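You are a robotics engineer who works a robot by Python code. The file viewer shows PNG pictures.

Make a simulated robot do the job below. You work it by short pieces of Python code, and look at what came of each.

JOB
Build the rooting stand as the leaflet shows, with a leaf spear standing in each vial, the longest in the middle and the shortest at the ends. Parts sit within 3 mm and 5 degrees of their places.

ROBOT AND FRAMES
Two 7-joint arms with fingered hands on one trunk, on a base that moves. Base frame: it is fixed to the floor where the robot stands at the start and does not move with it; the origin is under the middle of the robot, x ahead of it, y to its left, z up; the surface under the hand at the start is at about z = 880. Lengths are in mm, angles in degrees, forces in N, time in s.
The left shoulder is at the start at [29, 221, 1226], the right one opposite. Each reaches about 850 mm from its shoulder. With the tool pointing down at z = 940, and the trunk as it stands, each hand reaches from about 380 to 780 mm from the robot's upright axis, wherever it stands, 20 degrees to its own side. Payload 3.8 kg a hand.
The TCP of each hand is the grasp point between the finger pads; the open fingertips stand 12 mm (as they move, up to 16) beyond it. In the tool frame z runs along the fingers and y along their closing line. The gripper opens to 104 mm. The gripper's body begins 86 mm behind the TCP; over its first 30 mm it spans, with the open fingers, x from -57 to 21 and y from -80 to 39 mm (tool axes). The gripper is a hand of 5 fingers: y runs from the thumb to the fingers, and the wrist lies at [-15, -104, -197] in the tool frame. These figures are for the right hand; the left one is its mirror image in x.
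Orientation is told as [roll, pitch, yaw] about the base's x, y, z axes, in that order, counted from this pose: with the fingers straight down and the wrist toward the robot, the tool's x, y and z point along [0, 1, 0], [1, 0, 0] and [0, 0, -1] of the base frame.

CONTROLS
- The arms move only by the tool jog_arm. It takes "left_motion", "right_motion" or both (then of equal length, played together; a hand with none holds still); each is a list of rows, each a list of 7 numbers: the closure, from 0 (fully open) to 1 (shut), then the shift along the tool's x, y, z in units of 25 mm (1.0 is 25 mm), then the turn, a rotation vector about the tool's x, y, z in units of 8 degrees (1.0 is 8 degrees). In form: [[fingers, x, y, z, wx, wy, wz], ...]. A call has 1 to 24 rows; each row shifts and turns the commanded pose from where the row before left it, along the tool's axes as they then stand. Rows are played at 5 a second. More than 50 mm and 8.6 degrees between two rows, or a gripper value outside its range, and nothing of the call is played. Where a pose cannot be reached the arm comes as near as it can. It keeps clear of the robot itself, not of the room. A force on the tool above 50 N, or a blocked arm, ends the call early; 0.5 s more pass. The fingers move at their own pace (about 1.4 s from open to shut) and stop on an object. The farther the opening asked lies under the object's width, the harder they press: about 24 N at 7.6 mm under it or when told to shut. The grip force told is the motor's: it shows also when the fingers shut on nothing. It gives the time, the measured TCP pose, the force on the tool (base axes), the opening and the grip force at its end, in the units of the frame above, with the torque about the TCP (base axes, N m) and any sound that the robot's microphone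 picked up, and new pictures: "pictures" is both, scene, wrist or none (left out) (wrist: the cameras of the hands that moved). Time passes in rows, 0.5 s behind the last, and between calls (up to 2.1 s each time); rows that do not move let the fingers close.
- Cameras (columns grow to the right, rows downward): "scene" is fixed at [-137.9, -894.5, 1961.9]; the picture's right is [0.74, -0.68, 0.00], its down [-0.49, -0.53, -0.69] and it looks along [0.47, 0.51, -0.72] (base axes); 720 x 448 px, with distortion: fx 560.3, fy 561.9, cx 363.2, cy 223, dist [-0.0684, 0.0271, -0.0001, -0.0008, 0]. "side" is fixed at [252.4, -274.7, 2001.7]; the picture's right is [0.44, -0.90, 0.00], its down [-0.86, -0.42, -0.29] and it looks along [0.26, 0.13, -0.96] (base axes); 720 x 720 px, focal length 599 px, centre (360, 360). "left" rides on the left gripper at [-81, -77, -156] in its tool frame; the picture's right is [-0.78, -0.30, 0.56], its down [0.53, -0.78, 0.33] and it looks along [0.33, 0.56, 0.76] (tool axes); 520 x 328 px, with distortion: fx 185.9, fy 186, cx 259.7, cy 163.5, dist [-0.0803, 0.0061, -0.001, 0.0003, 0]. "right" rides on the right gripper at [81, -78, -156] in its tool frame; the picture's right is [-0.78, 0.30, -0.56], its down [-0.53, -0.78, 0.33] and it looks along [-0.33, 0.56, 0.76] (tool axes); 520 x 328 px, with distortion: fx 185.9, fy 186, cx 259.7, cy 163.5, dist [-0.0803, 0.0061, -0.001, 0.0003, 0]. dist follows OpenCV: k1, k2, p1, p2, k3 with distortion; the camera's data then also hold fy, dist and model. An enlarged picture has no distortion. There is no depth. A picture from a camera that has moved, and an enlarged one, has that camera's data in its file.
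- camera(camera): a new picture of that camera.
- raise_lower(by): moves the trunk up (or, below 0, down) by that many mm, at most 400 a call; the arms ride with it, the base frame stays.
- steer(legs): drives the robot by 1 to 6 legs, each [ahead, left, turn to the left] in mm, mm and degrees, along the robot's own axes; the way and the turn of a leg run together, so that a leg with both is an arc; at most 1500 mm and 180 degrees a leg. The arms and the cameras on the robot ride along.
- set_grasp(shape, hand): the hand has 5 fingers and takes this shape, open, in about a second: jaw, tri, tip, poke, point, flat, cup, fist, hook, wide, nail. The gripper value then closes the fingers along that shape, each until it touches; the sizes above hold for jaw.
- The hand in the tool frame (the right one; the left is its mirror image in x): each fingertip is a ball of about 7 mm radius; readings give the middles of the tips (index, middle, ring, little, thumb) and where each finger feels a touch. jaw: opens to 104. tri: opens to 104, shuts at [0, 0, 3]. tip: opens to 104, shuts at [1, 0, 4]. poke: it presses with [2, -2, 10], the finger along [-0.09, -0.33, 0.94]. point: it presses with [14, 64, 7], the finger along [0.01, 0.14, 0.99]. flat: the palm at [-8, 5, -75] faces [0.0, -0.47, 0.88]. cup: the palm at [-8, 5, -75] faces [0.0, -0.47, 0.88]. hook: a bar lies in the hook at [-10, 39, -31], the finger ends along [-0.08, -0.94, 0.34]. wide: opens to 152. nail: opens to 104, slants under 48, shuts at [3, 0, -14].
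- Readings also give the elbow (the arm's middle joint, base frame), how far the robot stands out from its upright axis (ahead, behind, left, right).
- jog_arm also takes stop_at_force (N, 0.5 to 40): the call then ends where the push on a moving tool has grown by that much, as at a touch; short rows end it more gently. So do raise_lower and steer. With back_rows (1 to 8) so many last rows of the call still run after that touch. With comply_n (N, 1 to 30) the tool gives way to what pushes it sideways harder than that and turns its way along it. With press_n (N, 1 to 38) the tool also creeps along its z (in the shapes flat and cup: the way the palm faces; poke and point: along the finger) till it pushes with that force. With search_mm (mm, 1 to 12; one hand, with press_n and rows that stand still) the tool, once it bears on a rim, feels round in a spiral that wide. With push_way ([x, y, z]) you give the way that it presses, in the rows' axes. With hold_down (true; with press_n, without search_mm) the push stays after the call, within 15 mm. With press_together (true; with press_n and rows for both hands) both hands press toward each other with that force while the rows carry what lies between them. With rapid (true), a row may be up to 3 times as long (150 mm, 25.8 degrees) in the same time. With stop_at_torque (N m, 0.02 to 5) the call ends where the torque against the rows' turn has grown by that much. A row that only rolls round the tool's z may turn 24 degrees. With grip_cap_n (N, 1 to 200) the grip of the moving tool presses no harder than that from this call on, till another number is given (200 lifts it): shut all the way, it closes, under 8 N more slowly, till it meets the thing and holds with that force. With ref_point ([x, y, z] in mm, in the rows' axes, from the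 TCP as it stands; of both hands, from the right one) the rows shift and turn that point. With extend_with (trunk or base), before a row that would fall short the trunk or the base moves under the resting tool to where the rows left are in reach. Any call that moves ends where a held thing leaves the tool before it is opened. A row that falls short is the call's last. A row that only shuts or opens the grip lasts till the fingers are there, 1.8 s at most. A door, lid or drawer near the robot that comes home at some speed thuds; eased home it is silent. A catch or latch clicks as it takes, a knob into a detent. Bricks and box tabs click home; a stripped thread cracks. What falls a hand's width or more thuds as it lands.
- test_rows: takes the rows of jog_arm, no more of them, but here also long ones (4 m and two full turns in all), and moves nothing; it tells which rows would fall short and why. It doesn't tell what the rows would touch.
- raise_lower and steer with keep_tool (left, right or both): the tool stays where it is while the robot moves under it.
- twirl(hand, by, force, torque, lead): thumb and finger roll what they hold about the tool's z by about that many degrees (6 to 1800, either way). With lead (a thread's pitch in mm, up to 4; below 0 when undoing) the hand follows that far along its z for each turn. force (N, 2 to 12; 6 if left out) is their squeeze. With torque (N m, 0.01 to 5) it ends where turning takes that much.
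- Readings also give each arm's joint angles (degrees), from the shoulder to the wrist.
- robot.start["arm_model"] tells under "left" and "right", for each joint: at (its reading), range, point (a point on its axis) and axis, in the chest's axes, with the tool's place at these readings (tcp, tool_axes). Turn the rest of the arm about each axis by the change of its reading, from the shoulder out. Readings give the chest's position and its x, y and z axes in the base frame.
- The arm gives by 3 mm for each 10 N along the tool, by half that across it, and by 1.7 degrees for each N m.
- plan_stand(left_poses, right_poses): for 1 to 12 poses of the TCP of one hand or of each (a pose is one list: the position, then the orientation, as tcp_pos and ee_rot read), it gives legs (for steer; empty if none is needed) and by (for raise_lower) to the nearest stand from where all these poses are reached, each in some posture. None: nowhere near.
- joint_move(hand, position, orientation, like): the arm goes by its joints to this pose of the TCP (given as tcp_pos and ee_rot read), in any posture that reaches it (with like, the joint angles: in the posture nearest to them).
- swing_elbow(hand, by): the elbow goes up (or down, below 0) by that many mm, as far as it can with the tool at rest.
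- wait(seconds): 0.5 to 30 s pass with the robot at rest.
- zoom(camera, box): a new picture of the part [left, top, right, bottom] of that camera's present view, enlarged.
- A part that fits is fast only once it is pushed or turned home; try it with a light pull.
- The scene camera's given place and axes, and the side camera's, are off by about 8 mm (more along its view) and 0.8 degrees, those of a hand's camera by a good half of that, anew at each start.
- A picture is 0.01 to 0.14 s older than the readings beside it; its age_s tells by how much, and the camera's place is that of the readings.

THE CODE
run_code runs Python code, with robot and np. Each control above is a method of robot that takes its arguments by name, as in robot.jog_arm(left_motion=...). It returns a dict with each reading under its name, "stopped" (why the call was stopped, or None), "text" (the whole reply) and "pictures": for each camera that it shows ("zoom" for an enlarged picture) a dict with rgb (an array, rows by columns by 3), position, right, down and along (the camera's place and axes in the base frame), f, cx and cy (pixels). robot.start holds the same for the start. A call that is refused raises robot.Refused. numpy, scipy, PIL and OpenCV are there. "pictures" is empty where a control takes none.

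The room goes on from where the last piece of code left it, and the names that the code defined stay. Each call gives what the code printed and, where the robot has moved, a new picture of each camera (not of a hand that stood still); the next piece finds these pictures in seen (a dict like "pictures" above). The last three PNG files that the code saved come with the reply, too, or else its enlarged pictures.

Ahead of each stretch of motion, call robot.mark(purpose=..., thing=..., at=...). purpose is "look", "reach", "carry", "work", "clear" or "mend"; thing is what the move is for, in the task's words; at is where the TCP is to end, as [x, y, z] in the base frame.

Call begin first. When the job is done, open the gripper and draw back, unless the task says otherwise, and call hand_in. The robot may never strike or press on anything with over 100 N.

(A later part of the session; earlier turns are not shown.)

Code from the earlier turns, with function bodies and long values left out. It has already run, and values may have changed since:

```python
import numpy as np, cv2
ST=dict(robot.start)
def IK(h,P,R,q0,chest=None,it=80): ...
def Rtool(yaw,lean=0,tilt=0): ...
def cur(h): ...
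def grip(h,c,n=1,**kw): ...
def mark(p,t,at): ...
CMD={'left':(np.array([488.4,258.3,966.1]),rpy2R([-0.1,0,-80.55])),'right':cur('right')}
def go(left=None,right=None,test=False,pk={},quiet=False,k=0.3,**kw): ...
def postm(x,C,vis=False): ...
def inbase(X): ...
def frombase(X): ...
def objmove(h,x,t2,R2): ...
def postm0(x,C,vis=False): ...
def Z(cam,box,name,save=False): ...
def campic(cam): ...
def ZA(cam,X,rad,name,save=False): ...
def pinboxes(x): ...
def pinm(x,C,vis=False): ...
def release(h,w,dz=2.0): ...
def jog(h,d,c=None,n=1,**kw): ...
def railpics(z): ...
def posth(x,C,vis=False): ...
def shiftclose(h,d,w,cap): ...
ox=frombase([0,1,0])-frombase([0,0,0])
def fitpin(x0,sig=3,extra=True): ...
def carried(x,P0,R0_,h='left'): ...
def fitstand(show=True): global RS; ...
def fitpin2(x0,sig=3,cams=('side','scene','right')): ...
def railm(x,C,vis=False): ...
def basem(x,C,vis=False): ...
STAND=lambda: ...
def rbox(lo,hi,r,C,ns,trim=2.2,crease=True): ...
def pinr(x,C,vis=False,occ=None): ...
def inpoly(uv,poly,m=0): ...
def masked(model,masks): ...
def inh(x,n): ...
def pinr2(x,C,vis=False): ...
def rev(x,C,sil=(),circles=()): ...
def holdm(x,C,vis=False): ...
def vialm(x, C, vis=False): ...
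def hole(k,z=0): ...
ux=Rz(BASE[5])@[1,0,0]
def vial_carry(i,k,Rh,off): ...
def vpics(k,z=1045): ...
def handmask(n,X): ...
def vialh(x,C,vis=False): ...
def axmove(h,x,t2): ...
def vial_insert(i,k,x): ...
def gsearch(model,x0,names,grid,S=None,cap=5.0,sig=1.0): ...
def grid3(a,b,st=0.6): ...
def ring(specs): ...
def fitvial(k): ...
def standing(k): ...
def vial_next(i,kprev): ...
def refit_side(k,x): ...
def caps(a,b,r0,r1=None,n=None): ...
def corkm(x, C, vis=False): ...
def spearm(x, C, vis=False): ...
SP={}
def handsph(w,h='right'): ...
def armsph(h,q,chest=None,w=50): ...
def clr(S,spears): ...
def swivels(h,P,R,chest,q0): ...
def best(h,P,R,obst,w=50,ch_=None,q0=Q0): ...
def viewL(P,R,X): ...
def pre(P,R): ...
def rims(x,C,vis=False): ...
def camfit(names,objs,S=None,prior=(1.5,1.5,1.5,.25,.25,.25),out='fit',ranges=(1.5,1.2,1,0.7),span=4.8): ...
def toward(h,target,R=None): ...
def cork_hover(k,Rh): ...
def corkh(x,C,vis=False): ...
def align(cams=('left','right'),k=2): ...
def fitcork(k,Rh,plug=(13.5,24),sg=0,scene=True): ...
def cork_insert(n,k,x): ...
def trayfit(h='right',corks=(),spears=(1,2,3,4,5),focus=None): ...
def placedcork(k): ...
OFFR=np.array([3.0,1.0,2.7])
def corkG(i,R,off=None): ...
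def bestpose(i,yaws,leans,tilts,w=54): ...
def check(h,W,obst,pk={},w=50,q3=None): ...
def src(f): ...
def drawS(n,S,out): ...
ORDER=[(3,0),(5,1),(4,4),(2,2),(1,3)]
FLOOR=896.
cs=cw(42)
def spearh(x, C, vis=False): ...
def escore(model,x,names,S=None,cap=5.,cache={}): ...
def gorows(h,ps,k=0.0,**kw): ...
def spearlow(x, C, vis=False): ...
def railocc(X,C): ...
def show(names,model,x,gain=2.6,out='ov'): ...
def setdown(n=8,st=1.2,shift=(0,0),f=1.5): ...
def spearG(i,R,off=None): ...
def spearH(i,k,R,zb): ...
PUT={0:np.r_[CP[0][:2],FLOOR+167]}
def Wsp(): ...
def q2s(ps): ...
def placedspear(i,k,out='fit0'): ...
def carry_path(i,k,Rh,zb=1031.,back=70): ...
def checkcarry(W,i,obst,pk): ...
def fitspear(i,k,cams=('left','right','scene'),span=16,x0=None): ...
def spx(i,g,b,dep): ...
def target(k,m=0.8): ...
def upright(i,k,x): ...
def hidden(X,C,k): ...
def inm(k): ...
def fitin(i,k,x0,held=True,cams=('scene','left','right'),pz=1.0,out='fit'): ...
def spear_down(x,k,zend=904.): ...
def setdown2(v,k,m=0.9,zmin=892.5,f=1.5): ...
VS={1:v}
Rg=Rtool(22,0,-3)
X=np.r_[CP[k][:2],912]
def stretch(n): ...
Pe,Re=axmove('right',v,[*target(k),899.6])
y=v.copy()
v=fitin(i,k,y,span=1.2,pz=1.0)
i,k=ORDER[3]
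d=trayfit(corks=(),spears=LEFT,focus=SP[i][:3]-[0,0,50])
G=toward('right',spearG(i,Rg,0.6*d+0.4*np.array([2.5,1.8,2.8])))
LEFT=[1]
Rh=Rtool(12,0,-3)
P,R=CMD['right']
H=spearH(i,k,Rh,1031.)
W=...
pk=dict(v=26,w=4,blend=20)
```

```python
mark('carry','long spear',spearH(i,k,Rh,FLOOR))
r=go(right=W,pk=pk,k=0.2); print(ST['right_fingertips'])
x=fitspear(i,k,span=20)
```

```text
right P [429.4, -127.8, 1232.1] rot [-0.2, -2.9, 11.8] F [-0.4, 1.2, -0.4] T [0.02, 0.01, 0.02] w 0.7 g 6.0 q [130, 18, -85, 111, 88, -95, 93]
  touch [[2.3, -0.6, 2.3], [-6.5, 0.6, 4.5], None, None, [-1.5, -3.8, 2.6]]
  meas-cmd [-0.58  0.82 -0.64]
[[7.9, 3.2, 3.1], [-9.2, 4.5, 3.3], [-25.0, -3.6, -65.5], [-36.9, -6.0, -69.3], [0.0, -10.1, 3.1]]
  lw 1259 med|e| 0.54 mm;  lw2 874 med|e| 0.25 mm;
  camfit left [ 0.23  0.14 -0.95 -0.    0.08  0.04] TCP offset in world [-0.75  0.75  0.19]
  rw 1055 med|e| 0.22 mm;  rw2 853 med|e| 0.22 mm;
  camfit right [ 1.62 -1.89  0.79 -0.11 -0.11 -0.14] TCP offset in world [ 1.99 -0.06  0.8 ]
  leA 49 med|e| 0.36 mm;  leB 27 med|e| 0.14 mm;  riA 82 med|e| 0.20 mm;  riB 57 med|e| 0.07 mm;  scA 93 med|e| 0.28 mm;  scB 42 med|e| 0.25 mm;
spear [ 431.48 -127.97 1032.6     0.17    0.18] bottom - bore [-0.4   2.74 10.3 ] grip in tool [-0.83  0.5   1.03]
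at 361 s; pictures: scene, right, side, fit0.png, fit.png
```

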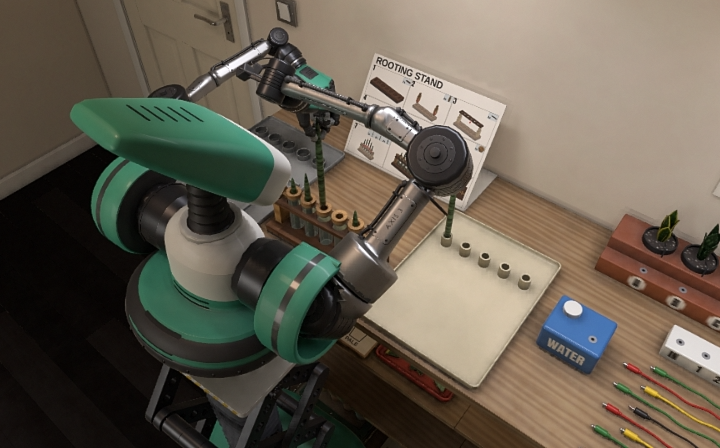

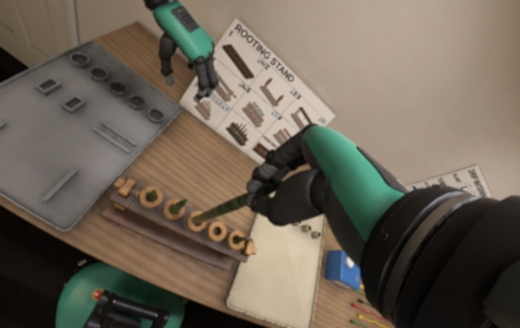

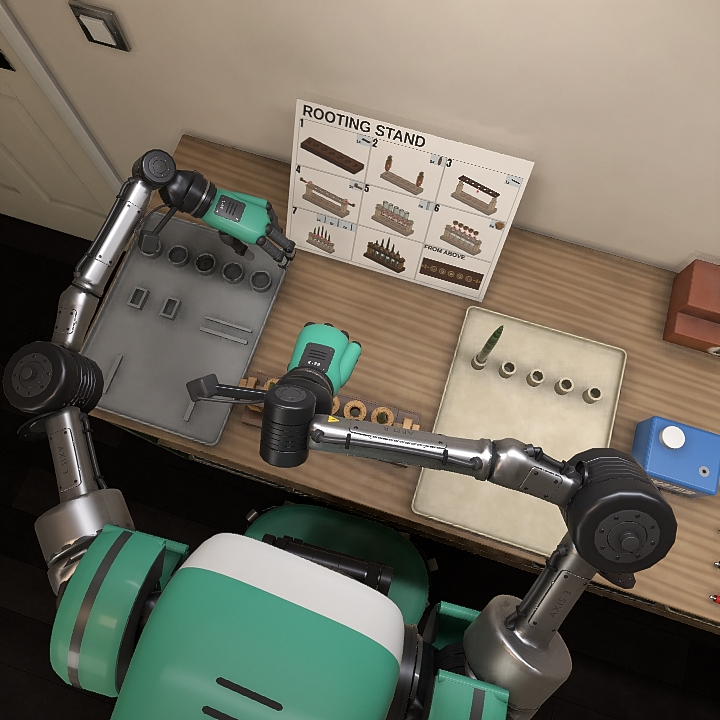

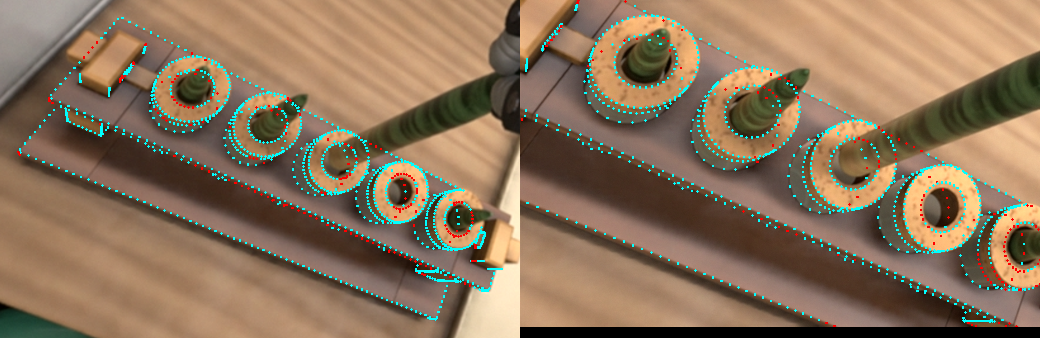

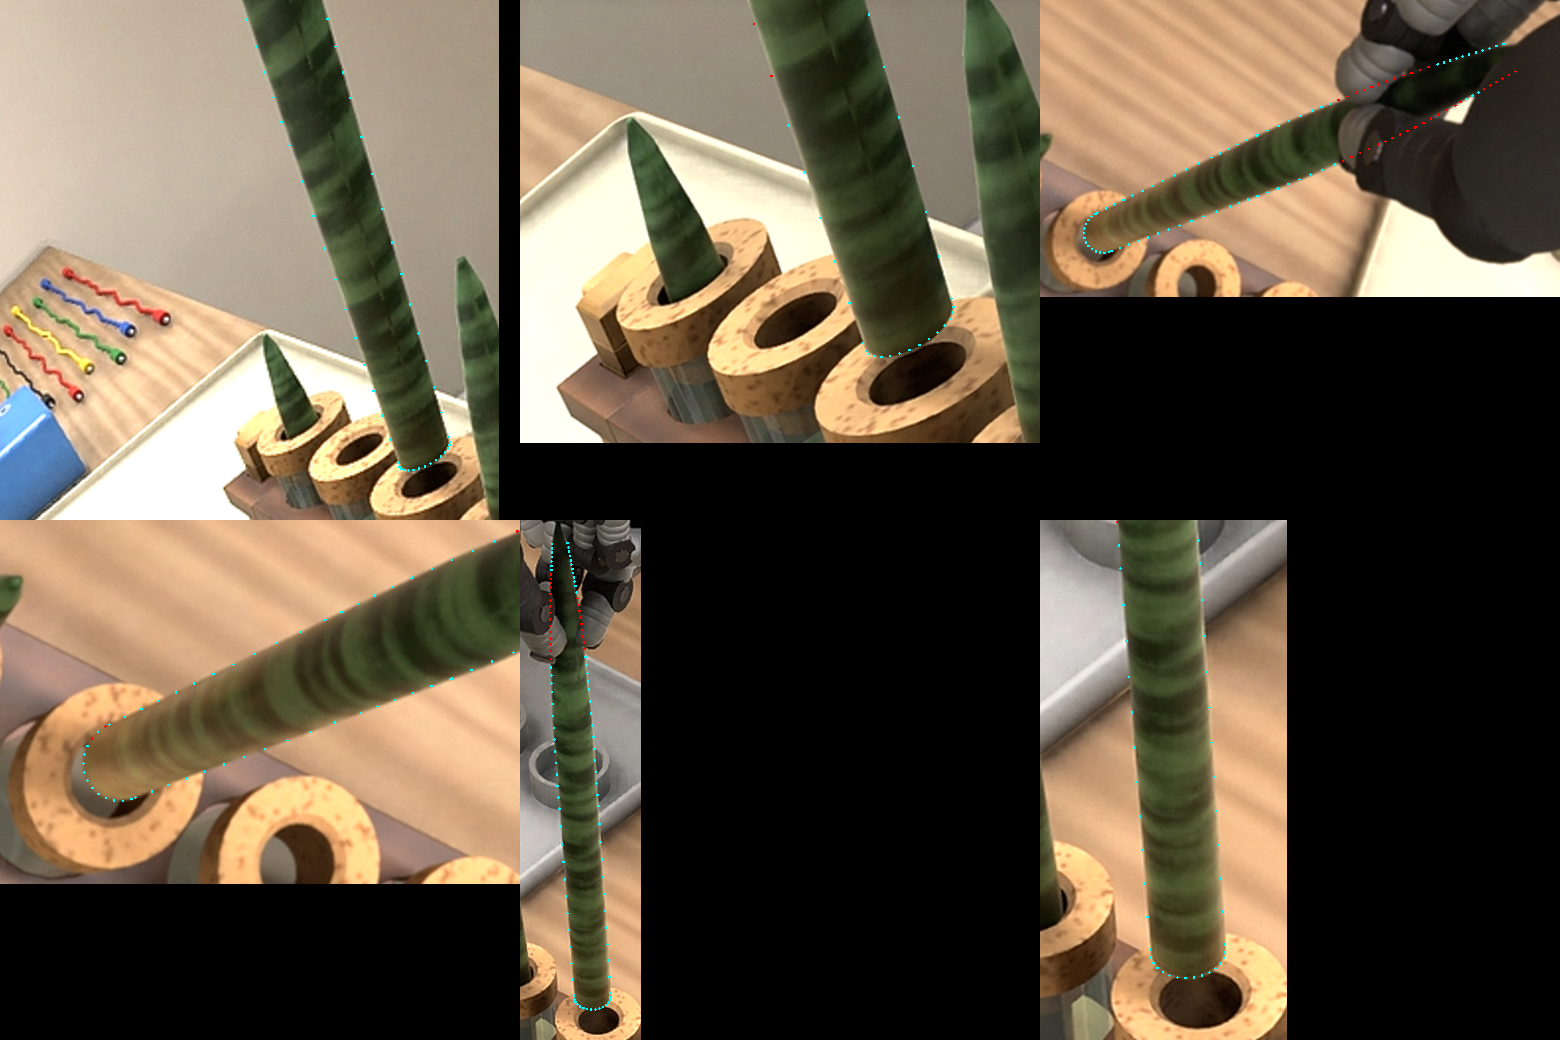

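```python
def spear_down(x,k,zend=904.):
    z=x[2]; zs=[]
    while z>1027.5: z-=3; zs.append(z)
    for st in(2.0,2.5,3,5,8): z-=st; zs.append(z)
    n=int(np.ceil((z-zend-5)/12)); zs+=list(np.linspace(z,zend+5,n+1)[1:])+[zend+1.5,zend]
    ps=[(*axmove('right',x,[*target(k,0.0 if z_>1000 else 0.8),z_]),1.0) for z_ in zs]
    return gorows('right',ps,stop_at_force=3)
P0,R0_=cur('right'); mark('carry','long spear',spearH(i,k,Rh,FLOOR))
r=spear_down(x,k,903.5); print(ST['right_fingertips'])
y=x.copy(); y[:5]=carried(np.r_[x[:5],0],P0,R0_,'right')[:5]; print(y[:5]); y[:2]=0.5*(y[:2]+target(k))
v=fitin(i,k,y,span=1.8)
```

```text
right P [430.5, -130.1, 1103.5] rot [-0.2, -2.9, 11.8] F [-0.3, -0.4, -1.9] T [-0.03, -0.02, -0.01] w 2.1 g 5.6 q [121, 18, -97, 122, 74, -88, 106]
  touch [[3.2, -0.8, 2.4], [-5.2, -0.1, 4.0], None, None, [-0.2, -4.6, 3.5]]
  meas-cmd [ 1.2  -0.22 -0.  ] stopped None
[[7.6, 1.2, 1.9], [-9.9, 5.4, 4.0], [-25.0, -3.6, -65.5], [-36.9, -6.0, -69.3], [-0.1, -10.0, 1.8]]
[ 432.58 -130.27  904.      0.17    0.18]
  lw 1260 med|e| 0.55 mm;  lw2 849 med|e| 0.25 mm;
  camfit left [-0.19  0.3  -0.82 -0.    0.14  0.02] TCP offset in world [-0.46  0.79  0.17]
  rw 897 med|e| 0.38 mm;  rw2 618 med|e| 0.21 mm;
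  camfit right [ 1.78 -2.8   0.37 -0.1  -0.23 -0.2 ] TCP offset in world [2.22 0.84 1.31]
  scU 62 med|e| 0.14 mm;  scL 47 med|e| 0.11 mm;  leU 58 med|e| 0.01 mm;  leL 9 med|e| 0.08 mm;  riU 54 med|e| 0.38 mm;  riL 23 med|e| 0.11 mm;
spear in 2 tilt [0.47 0.84] bottom [-2.32  0.63] z 905.4399740930372 at cork [-0.91 -0.59] (cork [ 0.53 -1.17] ) tip [ 0.84 -2.09] tip z 1152.704861384354
at 367 s; pictures: scene, right, side, fit0.png, fit.png
```

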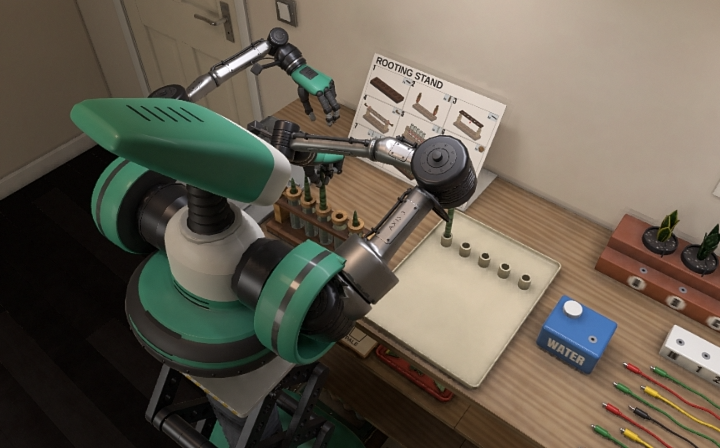

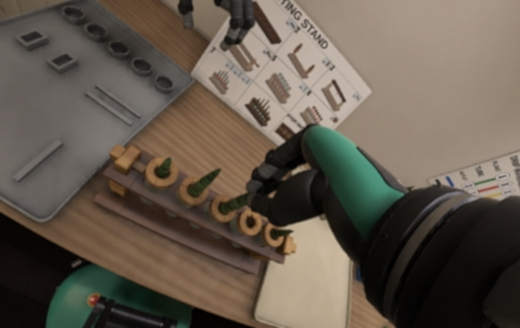

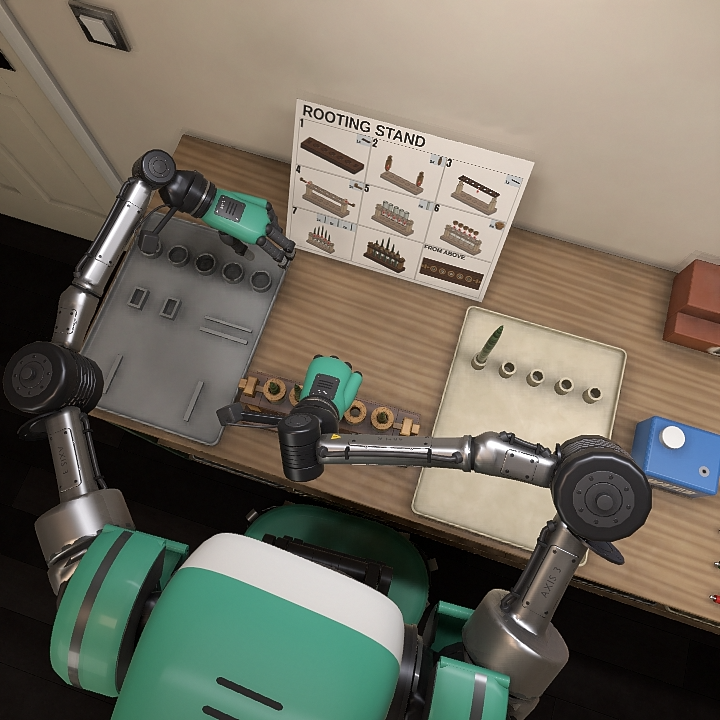

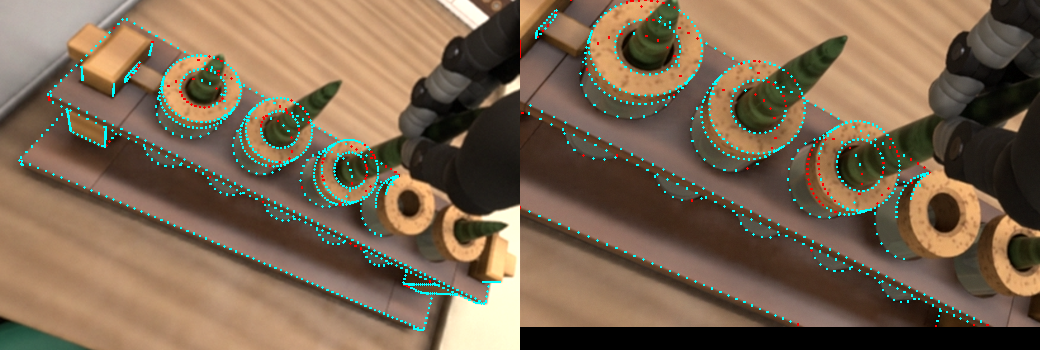

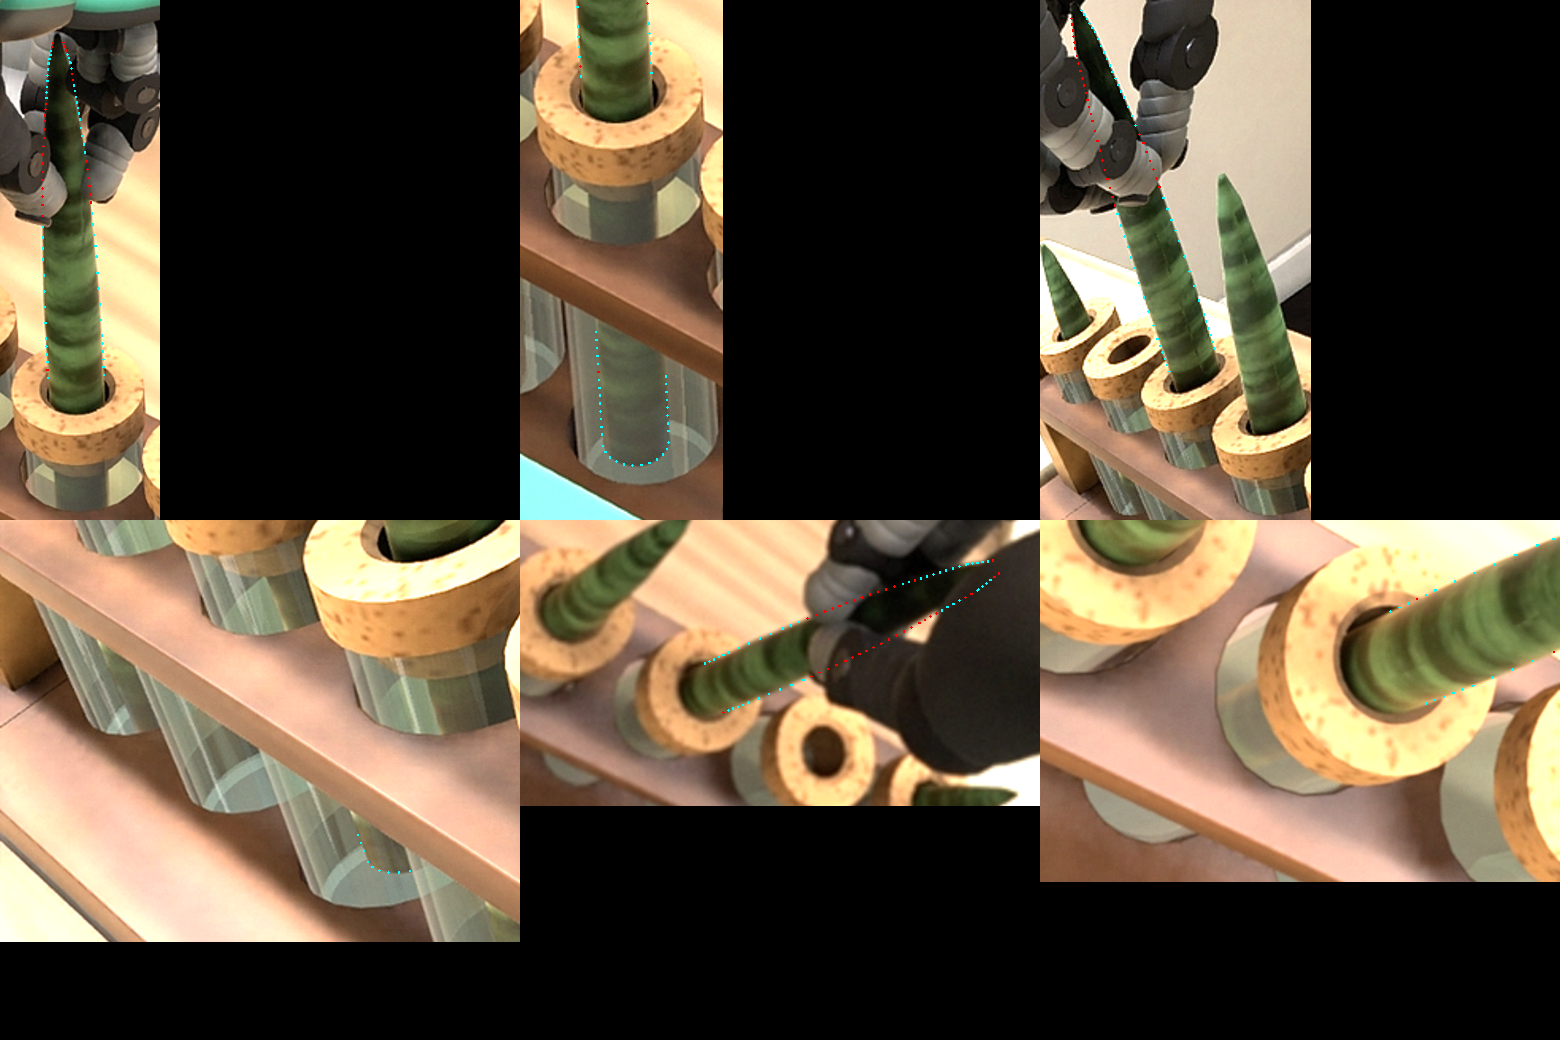

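```python
y=setdown2(v,k,m=0.8,zmin=898.9); y[2]=898.2; y[:2]=0.5*(y[:2]+target(k))
v=fitin(i,k,y,span=1.8)
```

```text
right P [430.9, -128.1, 1097.6] rot [-0.9, -3.3, 12.0] F [0.2, 0.8, -0.2] T [-0.03, -0.01, -0.01] w 2.1 g 5.0 q [121, 17, -98, 122, 73, -88, 106]
  touch [[3.4, -0.5, 2.5], [-5.3, 1.2, 3.6], None, None, [-0.8, -3.6, 3.0]]
  meas-cmd [1.7  0.62 0.72] stopped None
expected [ 430.98 -129.61  899.54   -0.14    0.31]
  lw 1271 med|e| 0.56 mm;  lw2 831 med|e| 0.25 mm;
  camfit left [-0.2   0.31 -0.74 -0.01  0.15  0.  ] TCP offset in world [-0.42  0.77  0.1 ]
  rw 883 med|e| 0.22 mm;  rw2 588 med|e| 0.20 mm;
  camfit right [ 3.14 -2.73  0.17 -0.15 -0.08 -0.31] TCP offset in world [ 2.7  -0.61  2.5 ]
  scU 69 med|e| 0.18 mm;  scL 39 med|e| 0.18 mm;  leU 61 med|e| 0.15 mm;  leL 9 med|e| 0.02 mm;  riU 53 med|e| 0.37 mm;  riL 22 med|e| 0.08 mm;
spear in 2 tilt [0.15 0.43] bottom [-0.95  0.39] z 896.741822230551 at cork [-0.14 -0.1 ] (cork [ 0.53 -1.17] ) tip [ 0.73 -0.64] tip z 1144.0339816561266
at 369 s; pictures: scene, right, side, fit0.png, fit.png
```

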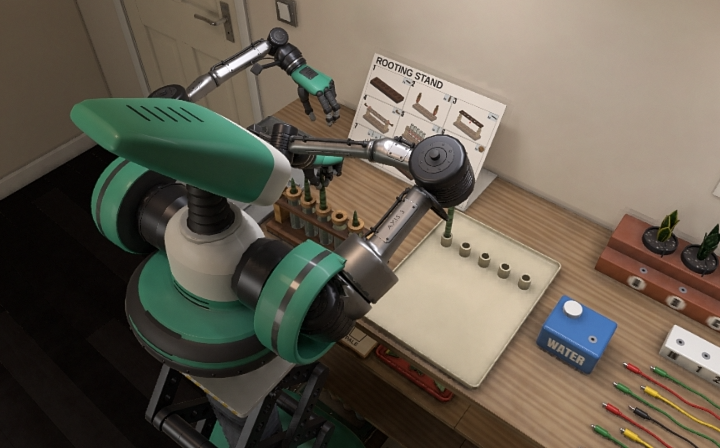

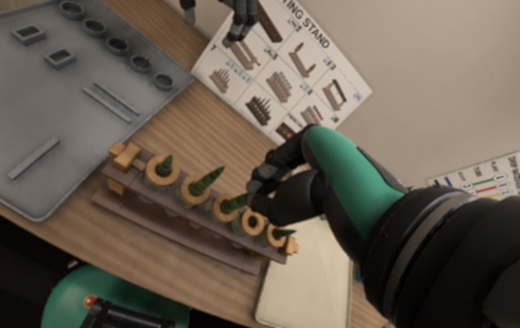

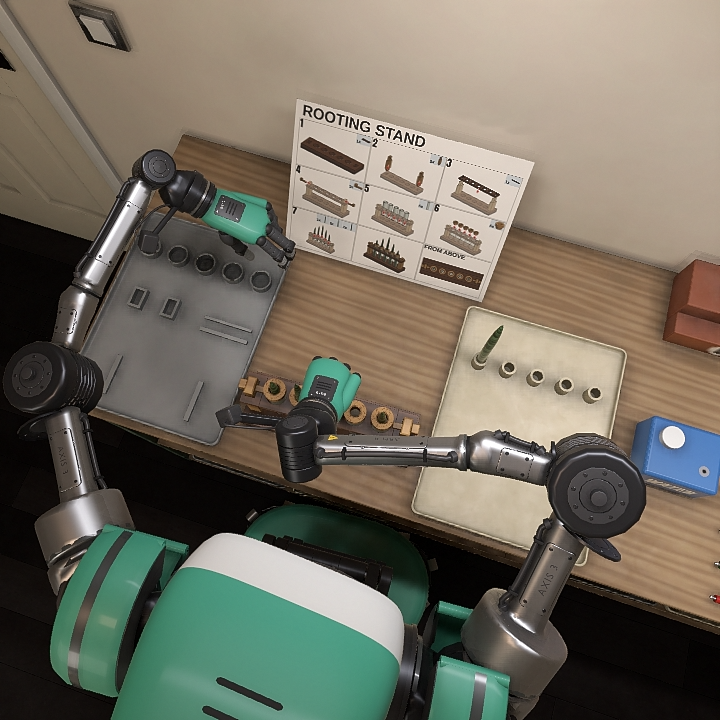

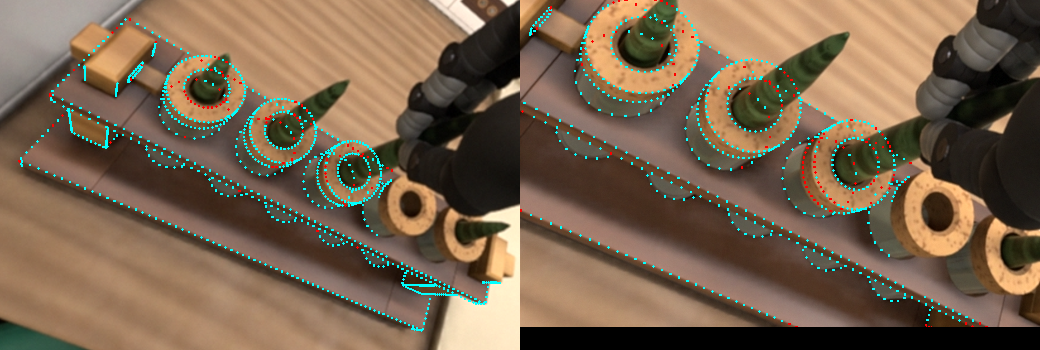

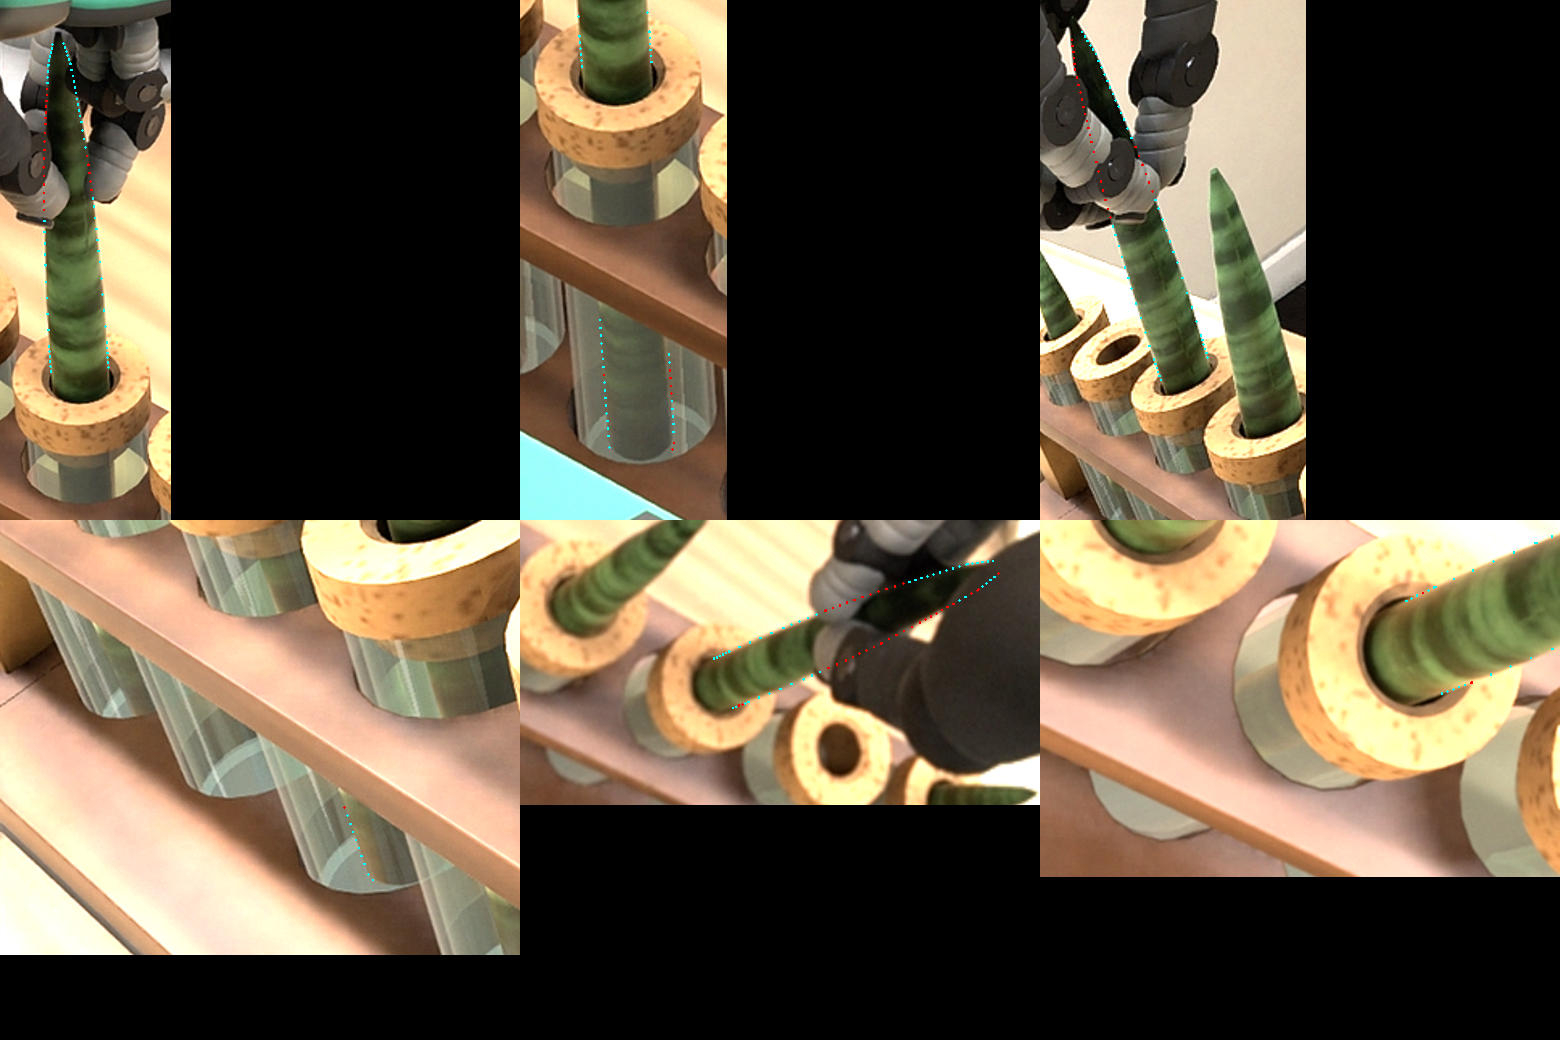

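```python
VS[2]=v.copy(); PUT[2]=np.r_[v[:2],1145.]
i,k=ORDER[4]; Rg=Rtool(16,0,-3); G=spearG(i,Rg,np.array([2.3,1.5,3.2])); P,R=CMD['right']
def Wl():
    P,R=CMD['right']; return [(P+[0,0,80],R,cs),([530,-230,1180],Rg,cs),(G+[-36,22,98],Rg,cs),(G+[0,0,76],Rg,cs),(G+[0,0,22],Rg,cs)]
pk=dict(v=28,w=6,blend=20)
ps=check('right',Wl(),[SP[1][:3]]+list(PUT.values()),pk,44)
S_=[clr(np.c_[handsph(44)[:,:3]@p[1].T+p[0]+OFFR,handsph(44)[:,3]],[SP[1][:3]]+list(PUT.values())).min() for p in ps]
if min(S_)>11:
    mark('clear','long spear',P+[0,0,80]); grip('right',cs)
    mark('reach','medium spear',G); r=go(right=Wl(),pk=pk,k=0.2)
    VS[2][2]=897.8; VS[2]=fitin(2,2,VS[2],held=False,cams=('scene','side','left'),pz=2,out='fit0')
    d=trayfit(corks=(),spears=(1,),focus=SP[i][:3]-[0,0,50])
```

```text
check: 18 rows, joint margin 21, error 0.0, max q2 57, clearance [11, 13, 18, 27, 37, 58, 83, 110, 120, 116, 91, 68, 49, 36, 23, 17, 14, 13]
right P [430.9, -128.1, 1097.9] rot [-0.8, -3.4, 12.0] F [-0.34, -0.25, -0.13] T [-0.02, 0.0, 0.0] w 39.7 g 0.0 q [121, 17, -98, 122, 73, -88, 106]
right P [657.5, -332.4, 1075.2] rot [-0.3, -2.9, 16.1] F [-0.2, 0.3, -0.9] T [0.04, 0.01, -0.02] w 39.7 g 0.1 q [109, 57, -102, 109, 66, -63, 55]
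  meas-cmd [ 0.24 -0.68  0.82]
  lw 1275 med|e| 0.56 mm;  lw2 849 med|e| 0.25 mm;
  camfit left [ 0.11  0.32 -0.71 -0.02  0.11  0.01] TCP offset in world [-0.55  0.76 -0.06]
  scU 96 med|e| 0.10 mm;  scL 40 med|e| 0.09 mm;  siU 94 med|e| 0.13 mm;  leU 96 med|e| 0.15 mm;  leL 8 med|e| 0.06 mm;
spear in 2 tilt [ 0.62 -0.07] bottom [-0.12  2.33] z 896.3312960783668 at cork [-0.52  1.1 ] (cork [ 0.53 -1.17] ) tip [-0.95 -0.21] tip z 1143.616876881463
  ra 76 med|e| 0.08 mm;  rb 12 med|e| 0.15 mm;  rc 75 med|e| 0.19 mm;
  camfit right [ 1.05 -3.99 -4.5  -0.05 -0.01 -0.01] TCP offset in world [-0.31  2.8   5.31]
at 375 s; pictures: scene, right, side, fit0.png, fit.png
```

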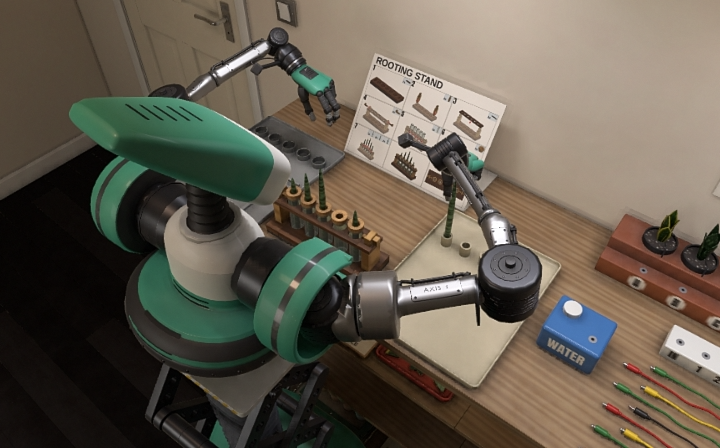

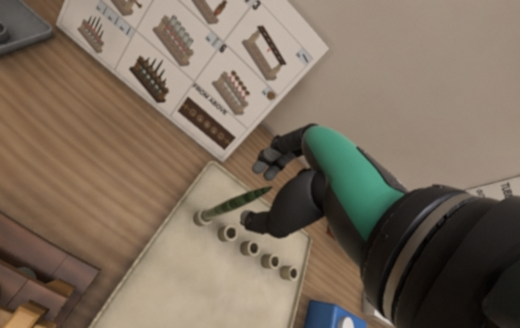

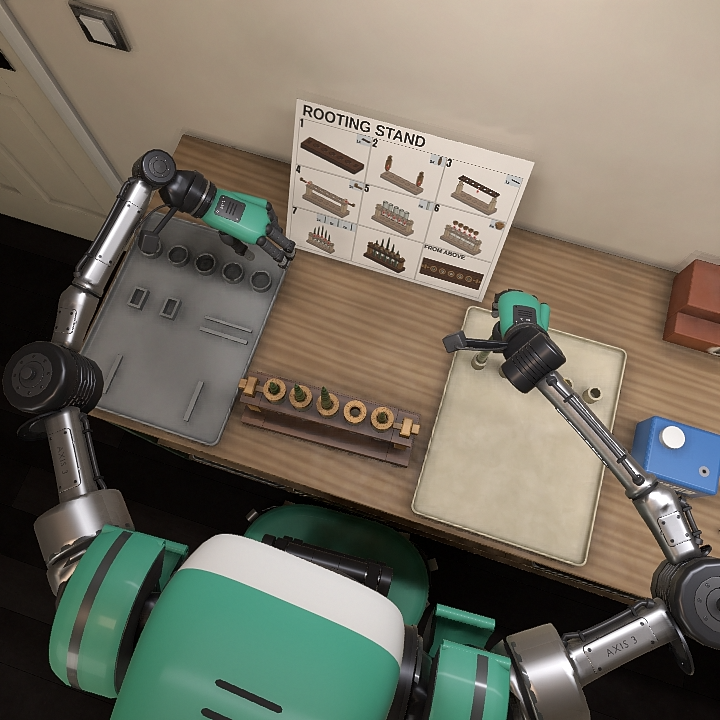

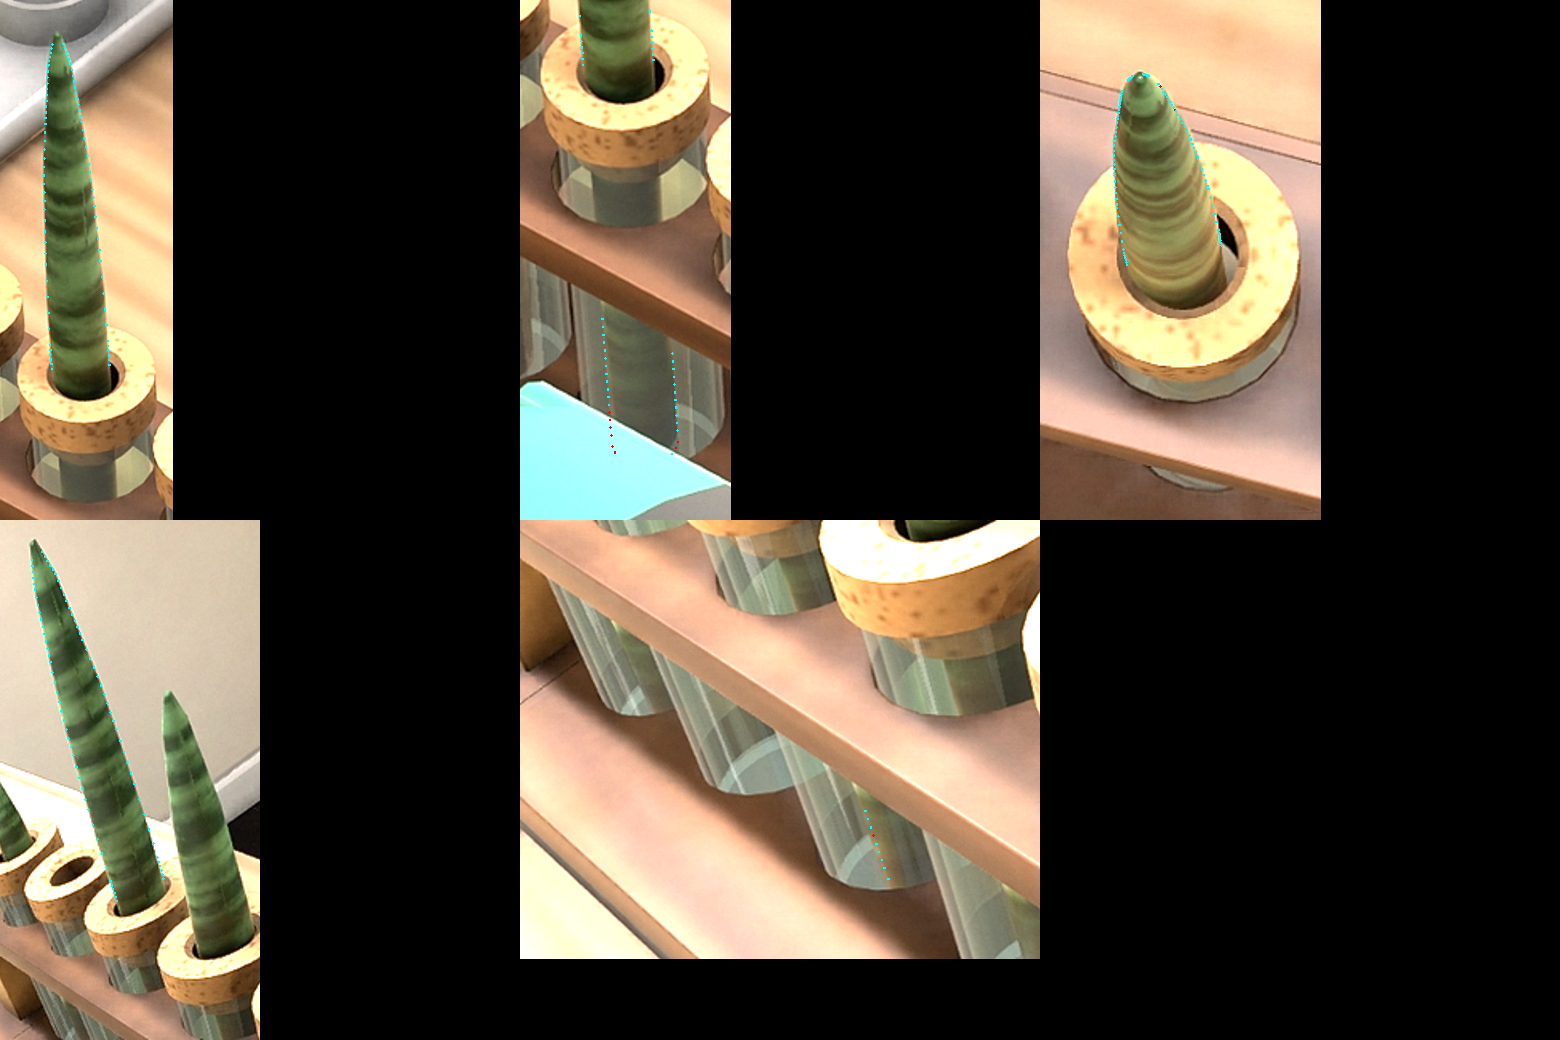

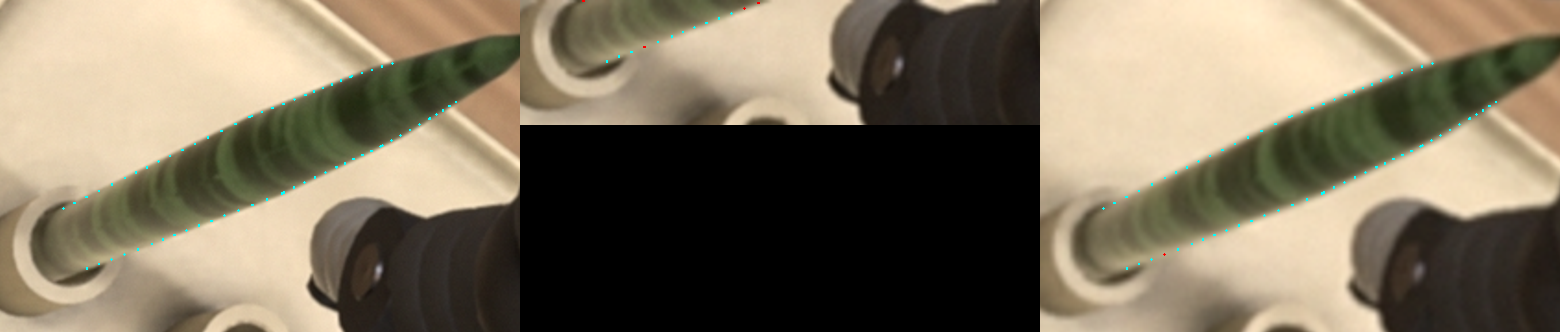

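```python
G=toward('right',spearG(i,Rg,np.array([2.0,1.6,3.2]))); print(G)
mark('reach','medium spear',G)
r=go(right=[(G,Rg,cs)],pk=dict(v=9,w=3),k=0.0)
grip('right',1.0,n=4,grip_cap_n=8); print(ST['right_fingertips'])
ZA('right',cur('right')[0],45,'g6',True)
LEFT=[]; Rh=Rtool(10,0,-3); P,R=CMD['right']; H=spearH(i,k,Rh,1031.)
W=[(P+[0,0,58],R,1),(np.array([590,-270,1180.]),R,1),(H+ux*58-ox*8+[0,0,14],Rh,1),(H+[0,0,9],Rh,1),(H,Rh,1)]
pk=dict(v=25,w=4,blend=20)
ps=checkcarry(W,i,list(PUT.values()),pk)
for zb in (1000,960,930,897):
    qq=IK('right',spearH(i,k,Rh,zb),Rh,np.array([115,26,-98,128,66,-88,105.]),it=30); S=armsph('right',qq[0],None,14); S[:,:3]+=[2,0,1.5]; print(zb,round(qq[3]),clr(S,list(PUT.values())).round())
```

```text
[ 657.37 -331.27 1051.72]
right P [658.2, -331.7, 1050.9] rot [-0.3, -2.9, 16.1] F [-0.3, 0.2, -0.1] T [-0.01, -0.01, 0.01] w 39.7 g 0.1 q [106, 57, -102, 109, 63, -61, 57]
  meas-cmd [ 0.83 -0.43 -0.82]
right P [658.2, -331.6, 1050.8] rot [-0.3, -2.9, 16.1] F [-0.14, 0.0, 0.06] T [0.01, 0.01, -0.02] w 0.8 g 5.5 q [106, 57, -102, 109, 63, -61, 57]
  touch [[1.5, 2.8, 3.5], [-6.3, 5.1, 3.3], None, None, [0.7, 0.5, 2.9]]
[[8.7, 5.1, 2.3], [-8.8, 9.1, 4.1], [-25.5, -6.4, -61.5], [-36.5, -8.4, -67.6], [2.1, -6.0, 2.8]]
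check: 18 rows, joint margin 22, error 0.0, max q2 57, clearance [169, 184, 195, 196, 191, 186, 177, 169, 159, 150, 136, 116, 99, 82, 70, 65, 60, 55]
 spear clearance [220, 220, 218, 205, 187, 169, 152, 134, 115, 97, 81, 67, 59, 52, 39, 31, 28, 27]
 bottom in stand frame [[160, -216, 61], [149, -201, 75], [138, -185, 90], [127, -169, 103], [115, -150, 110], [103, -130, 115], [91, -110, 120], [79, -90, 125], [68, -71, 130], [51, -54, 134], [28, -49, 132], [11, -47, 130], [0, -45, 127], [-1, -45, 121]]
 q2 [[57, 53], [56, 52], [54, 50], [50, 46], [45, 40], [38, 32], [30, 24], [27], [26]]
1000 19 [155.  95.  97.  36.]
960 16 [134.  78.  62.  28.]
930 15 [125.  74.  40.  26.]
897 14 [120.  70.  30.  24.]
at 378 s; pictures: scene, right, side, g6.png
```

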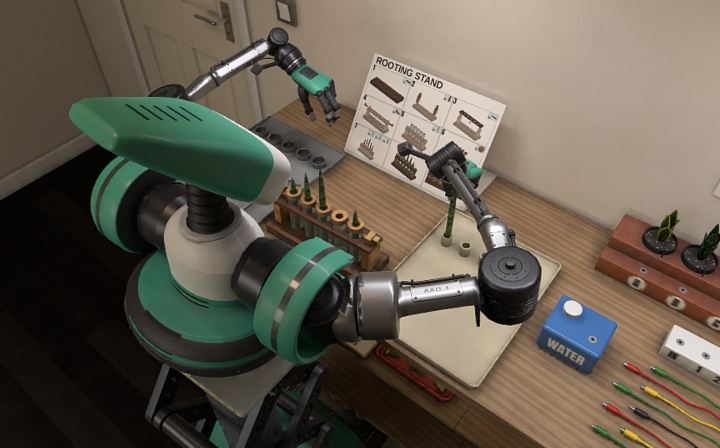

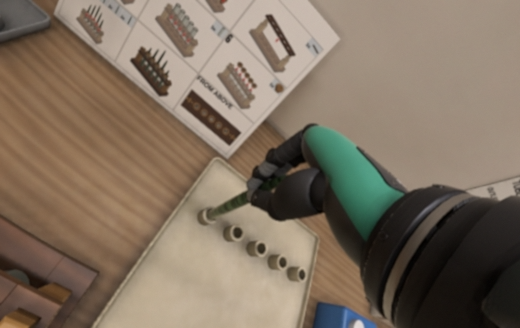

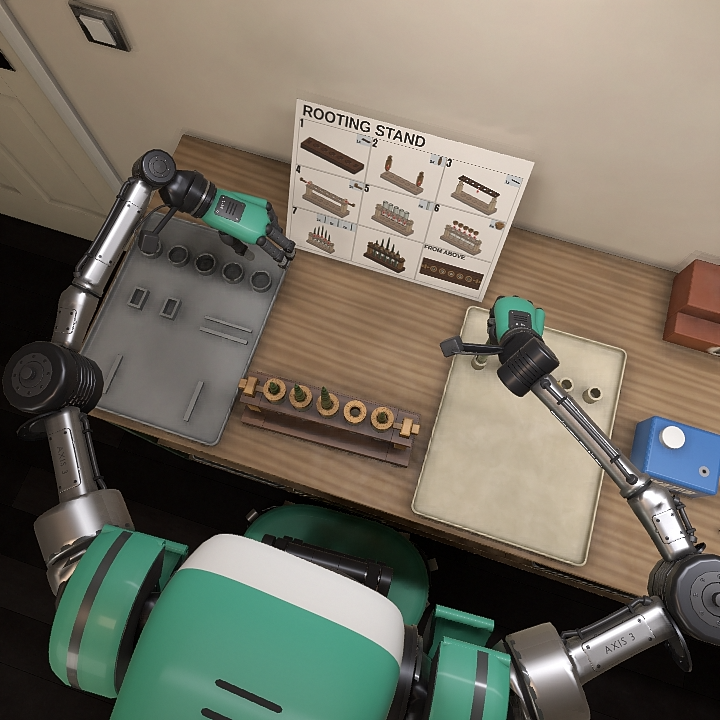

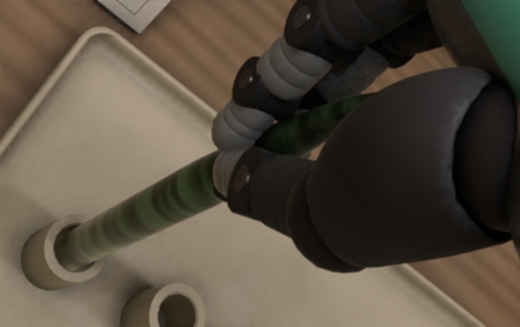

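```python
mark('carry','medium spear',spearH(i,k,Rh,FLOOR))
for j in (3,4): W[j]=(W[j][0]-ux*2.5,Rh,1)
r=go(right=W,pk=pk,k=0.2); print(ST['right_fingertips'])
x=fitspear(i,k,span=18)
```

```text
right P [436.6, -174.8, 1198.3] rot [0.0, -2.9, 10.1] F [0.1, 0.1, 0.0] T [0.01, -0.03, 0.0] w 0.8 g 7.3 q [127, 28, -88, 122, 85, -94, 96]
  touch [[2.8, 2.1, 3.1], [-5.7, 5.5, 2.3], None, None, [-0.1, -0.6, 3.0]]
  meas-cmd [-0.26 -0.35  2.26]
[[8.0, 3.3, 2.2], [-9.1, 10.4, 3.3], [-24.7, -4.6, -64.7], [-36.8, -6.7, -69.9], [-0.3, -6.1, 2.8]]
  lw 1260 med|e| 0.55 mm;  lw2 829 med|e| 0.26 mm;
  camfit left [ 0.08  0.43 -0.73  0.01  0.13 -0.01] TCP offset in world [-0.57  0.79 -0.09]
  rw 1101 med|e| 0.38 mm;  rw2 761 med|e| 0.20 mm;
  camfit right [ 1.79 -3.15  0.9  -0.22 -0.15 -0.07] TCP offset in world [2.6  0.47 1.08]
  leA 33 med|e| 0.29 mm;  leB 16 med|e| 0.19 mm;  riA 45 med|e| 0.22 mm;  riB 38 med|e| 0.17 mm;  scA 53 med|e| 0.36 mm;  scB 29 med|e| 0.23 mm;
spear [ 441.87 -172.12 1031.26    0.99   -0.53] bottom - bore [0.71 3.9  9.23] grip in tool [-0.8   0.76  5.59]
at 382 s; pictures: scene, right, side, fit0.png, fit.png
```

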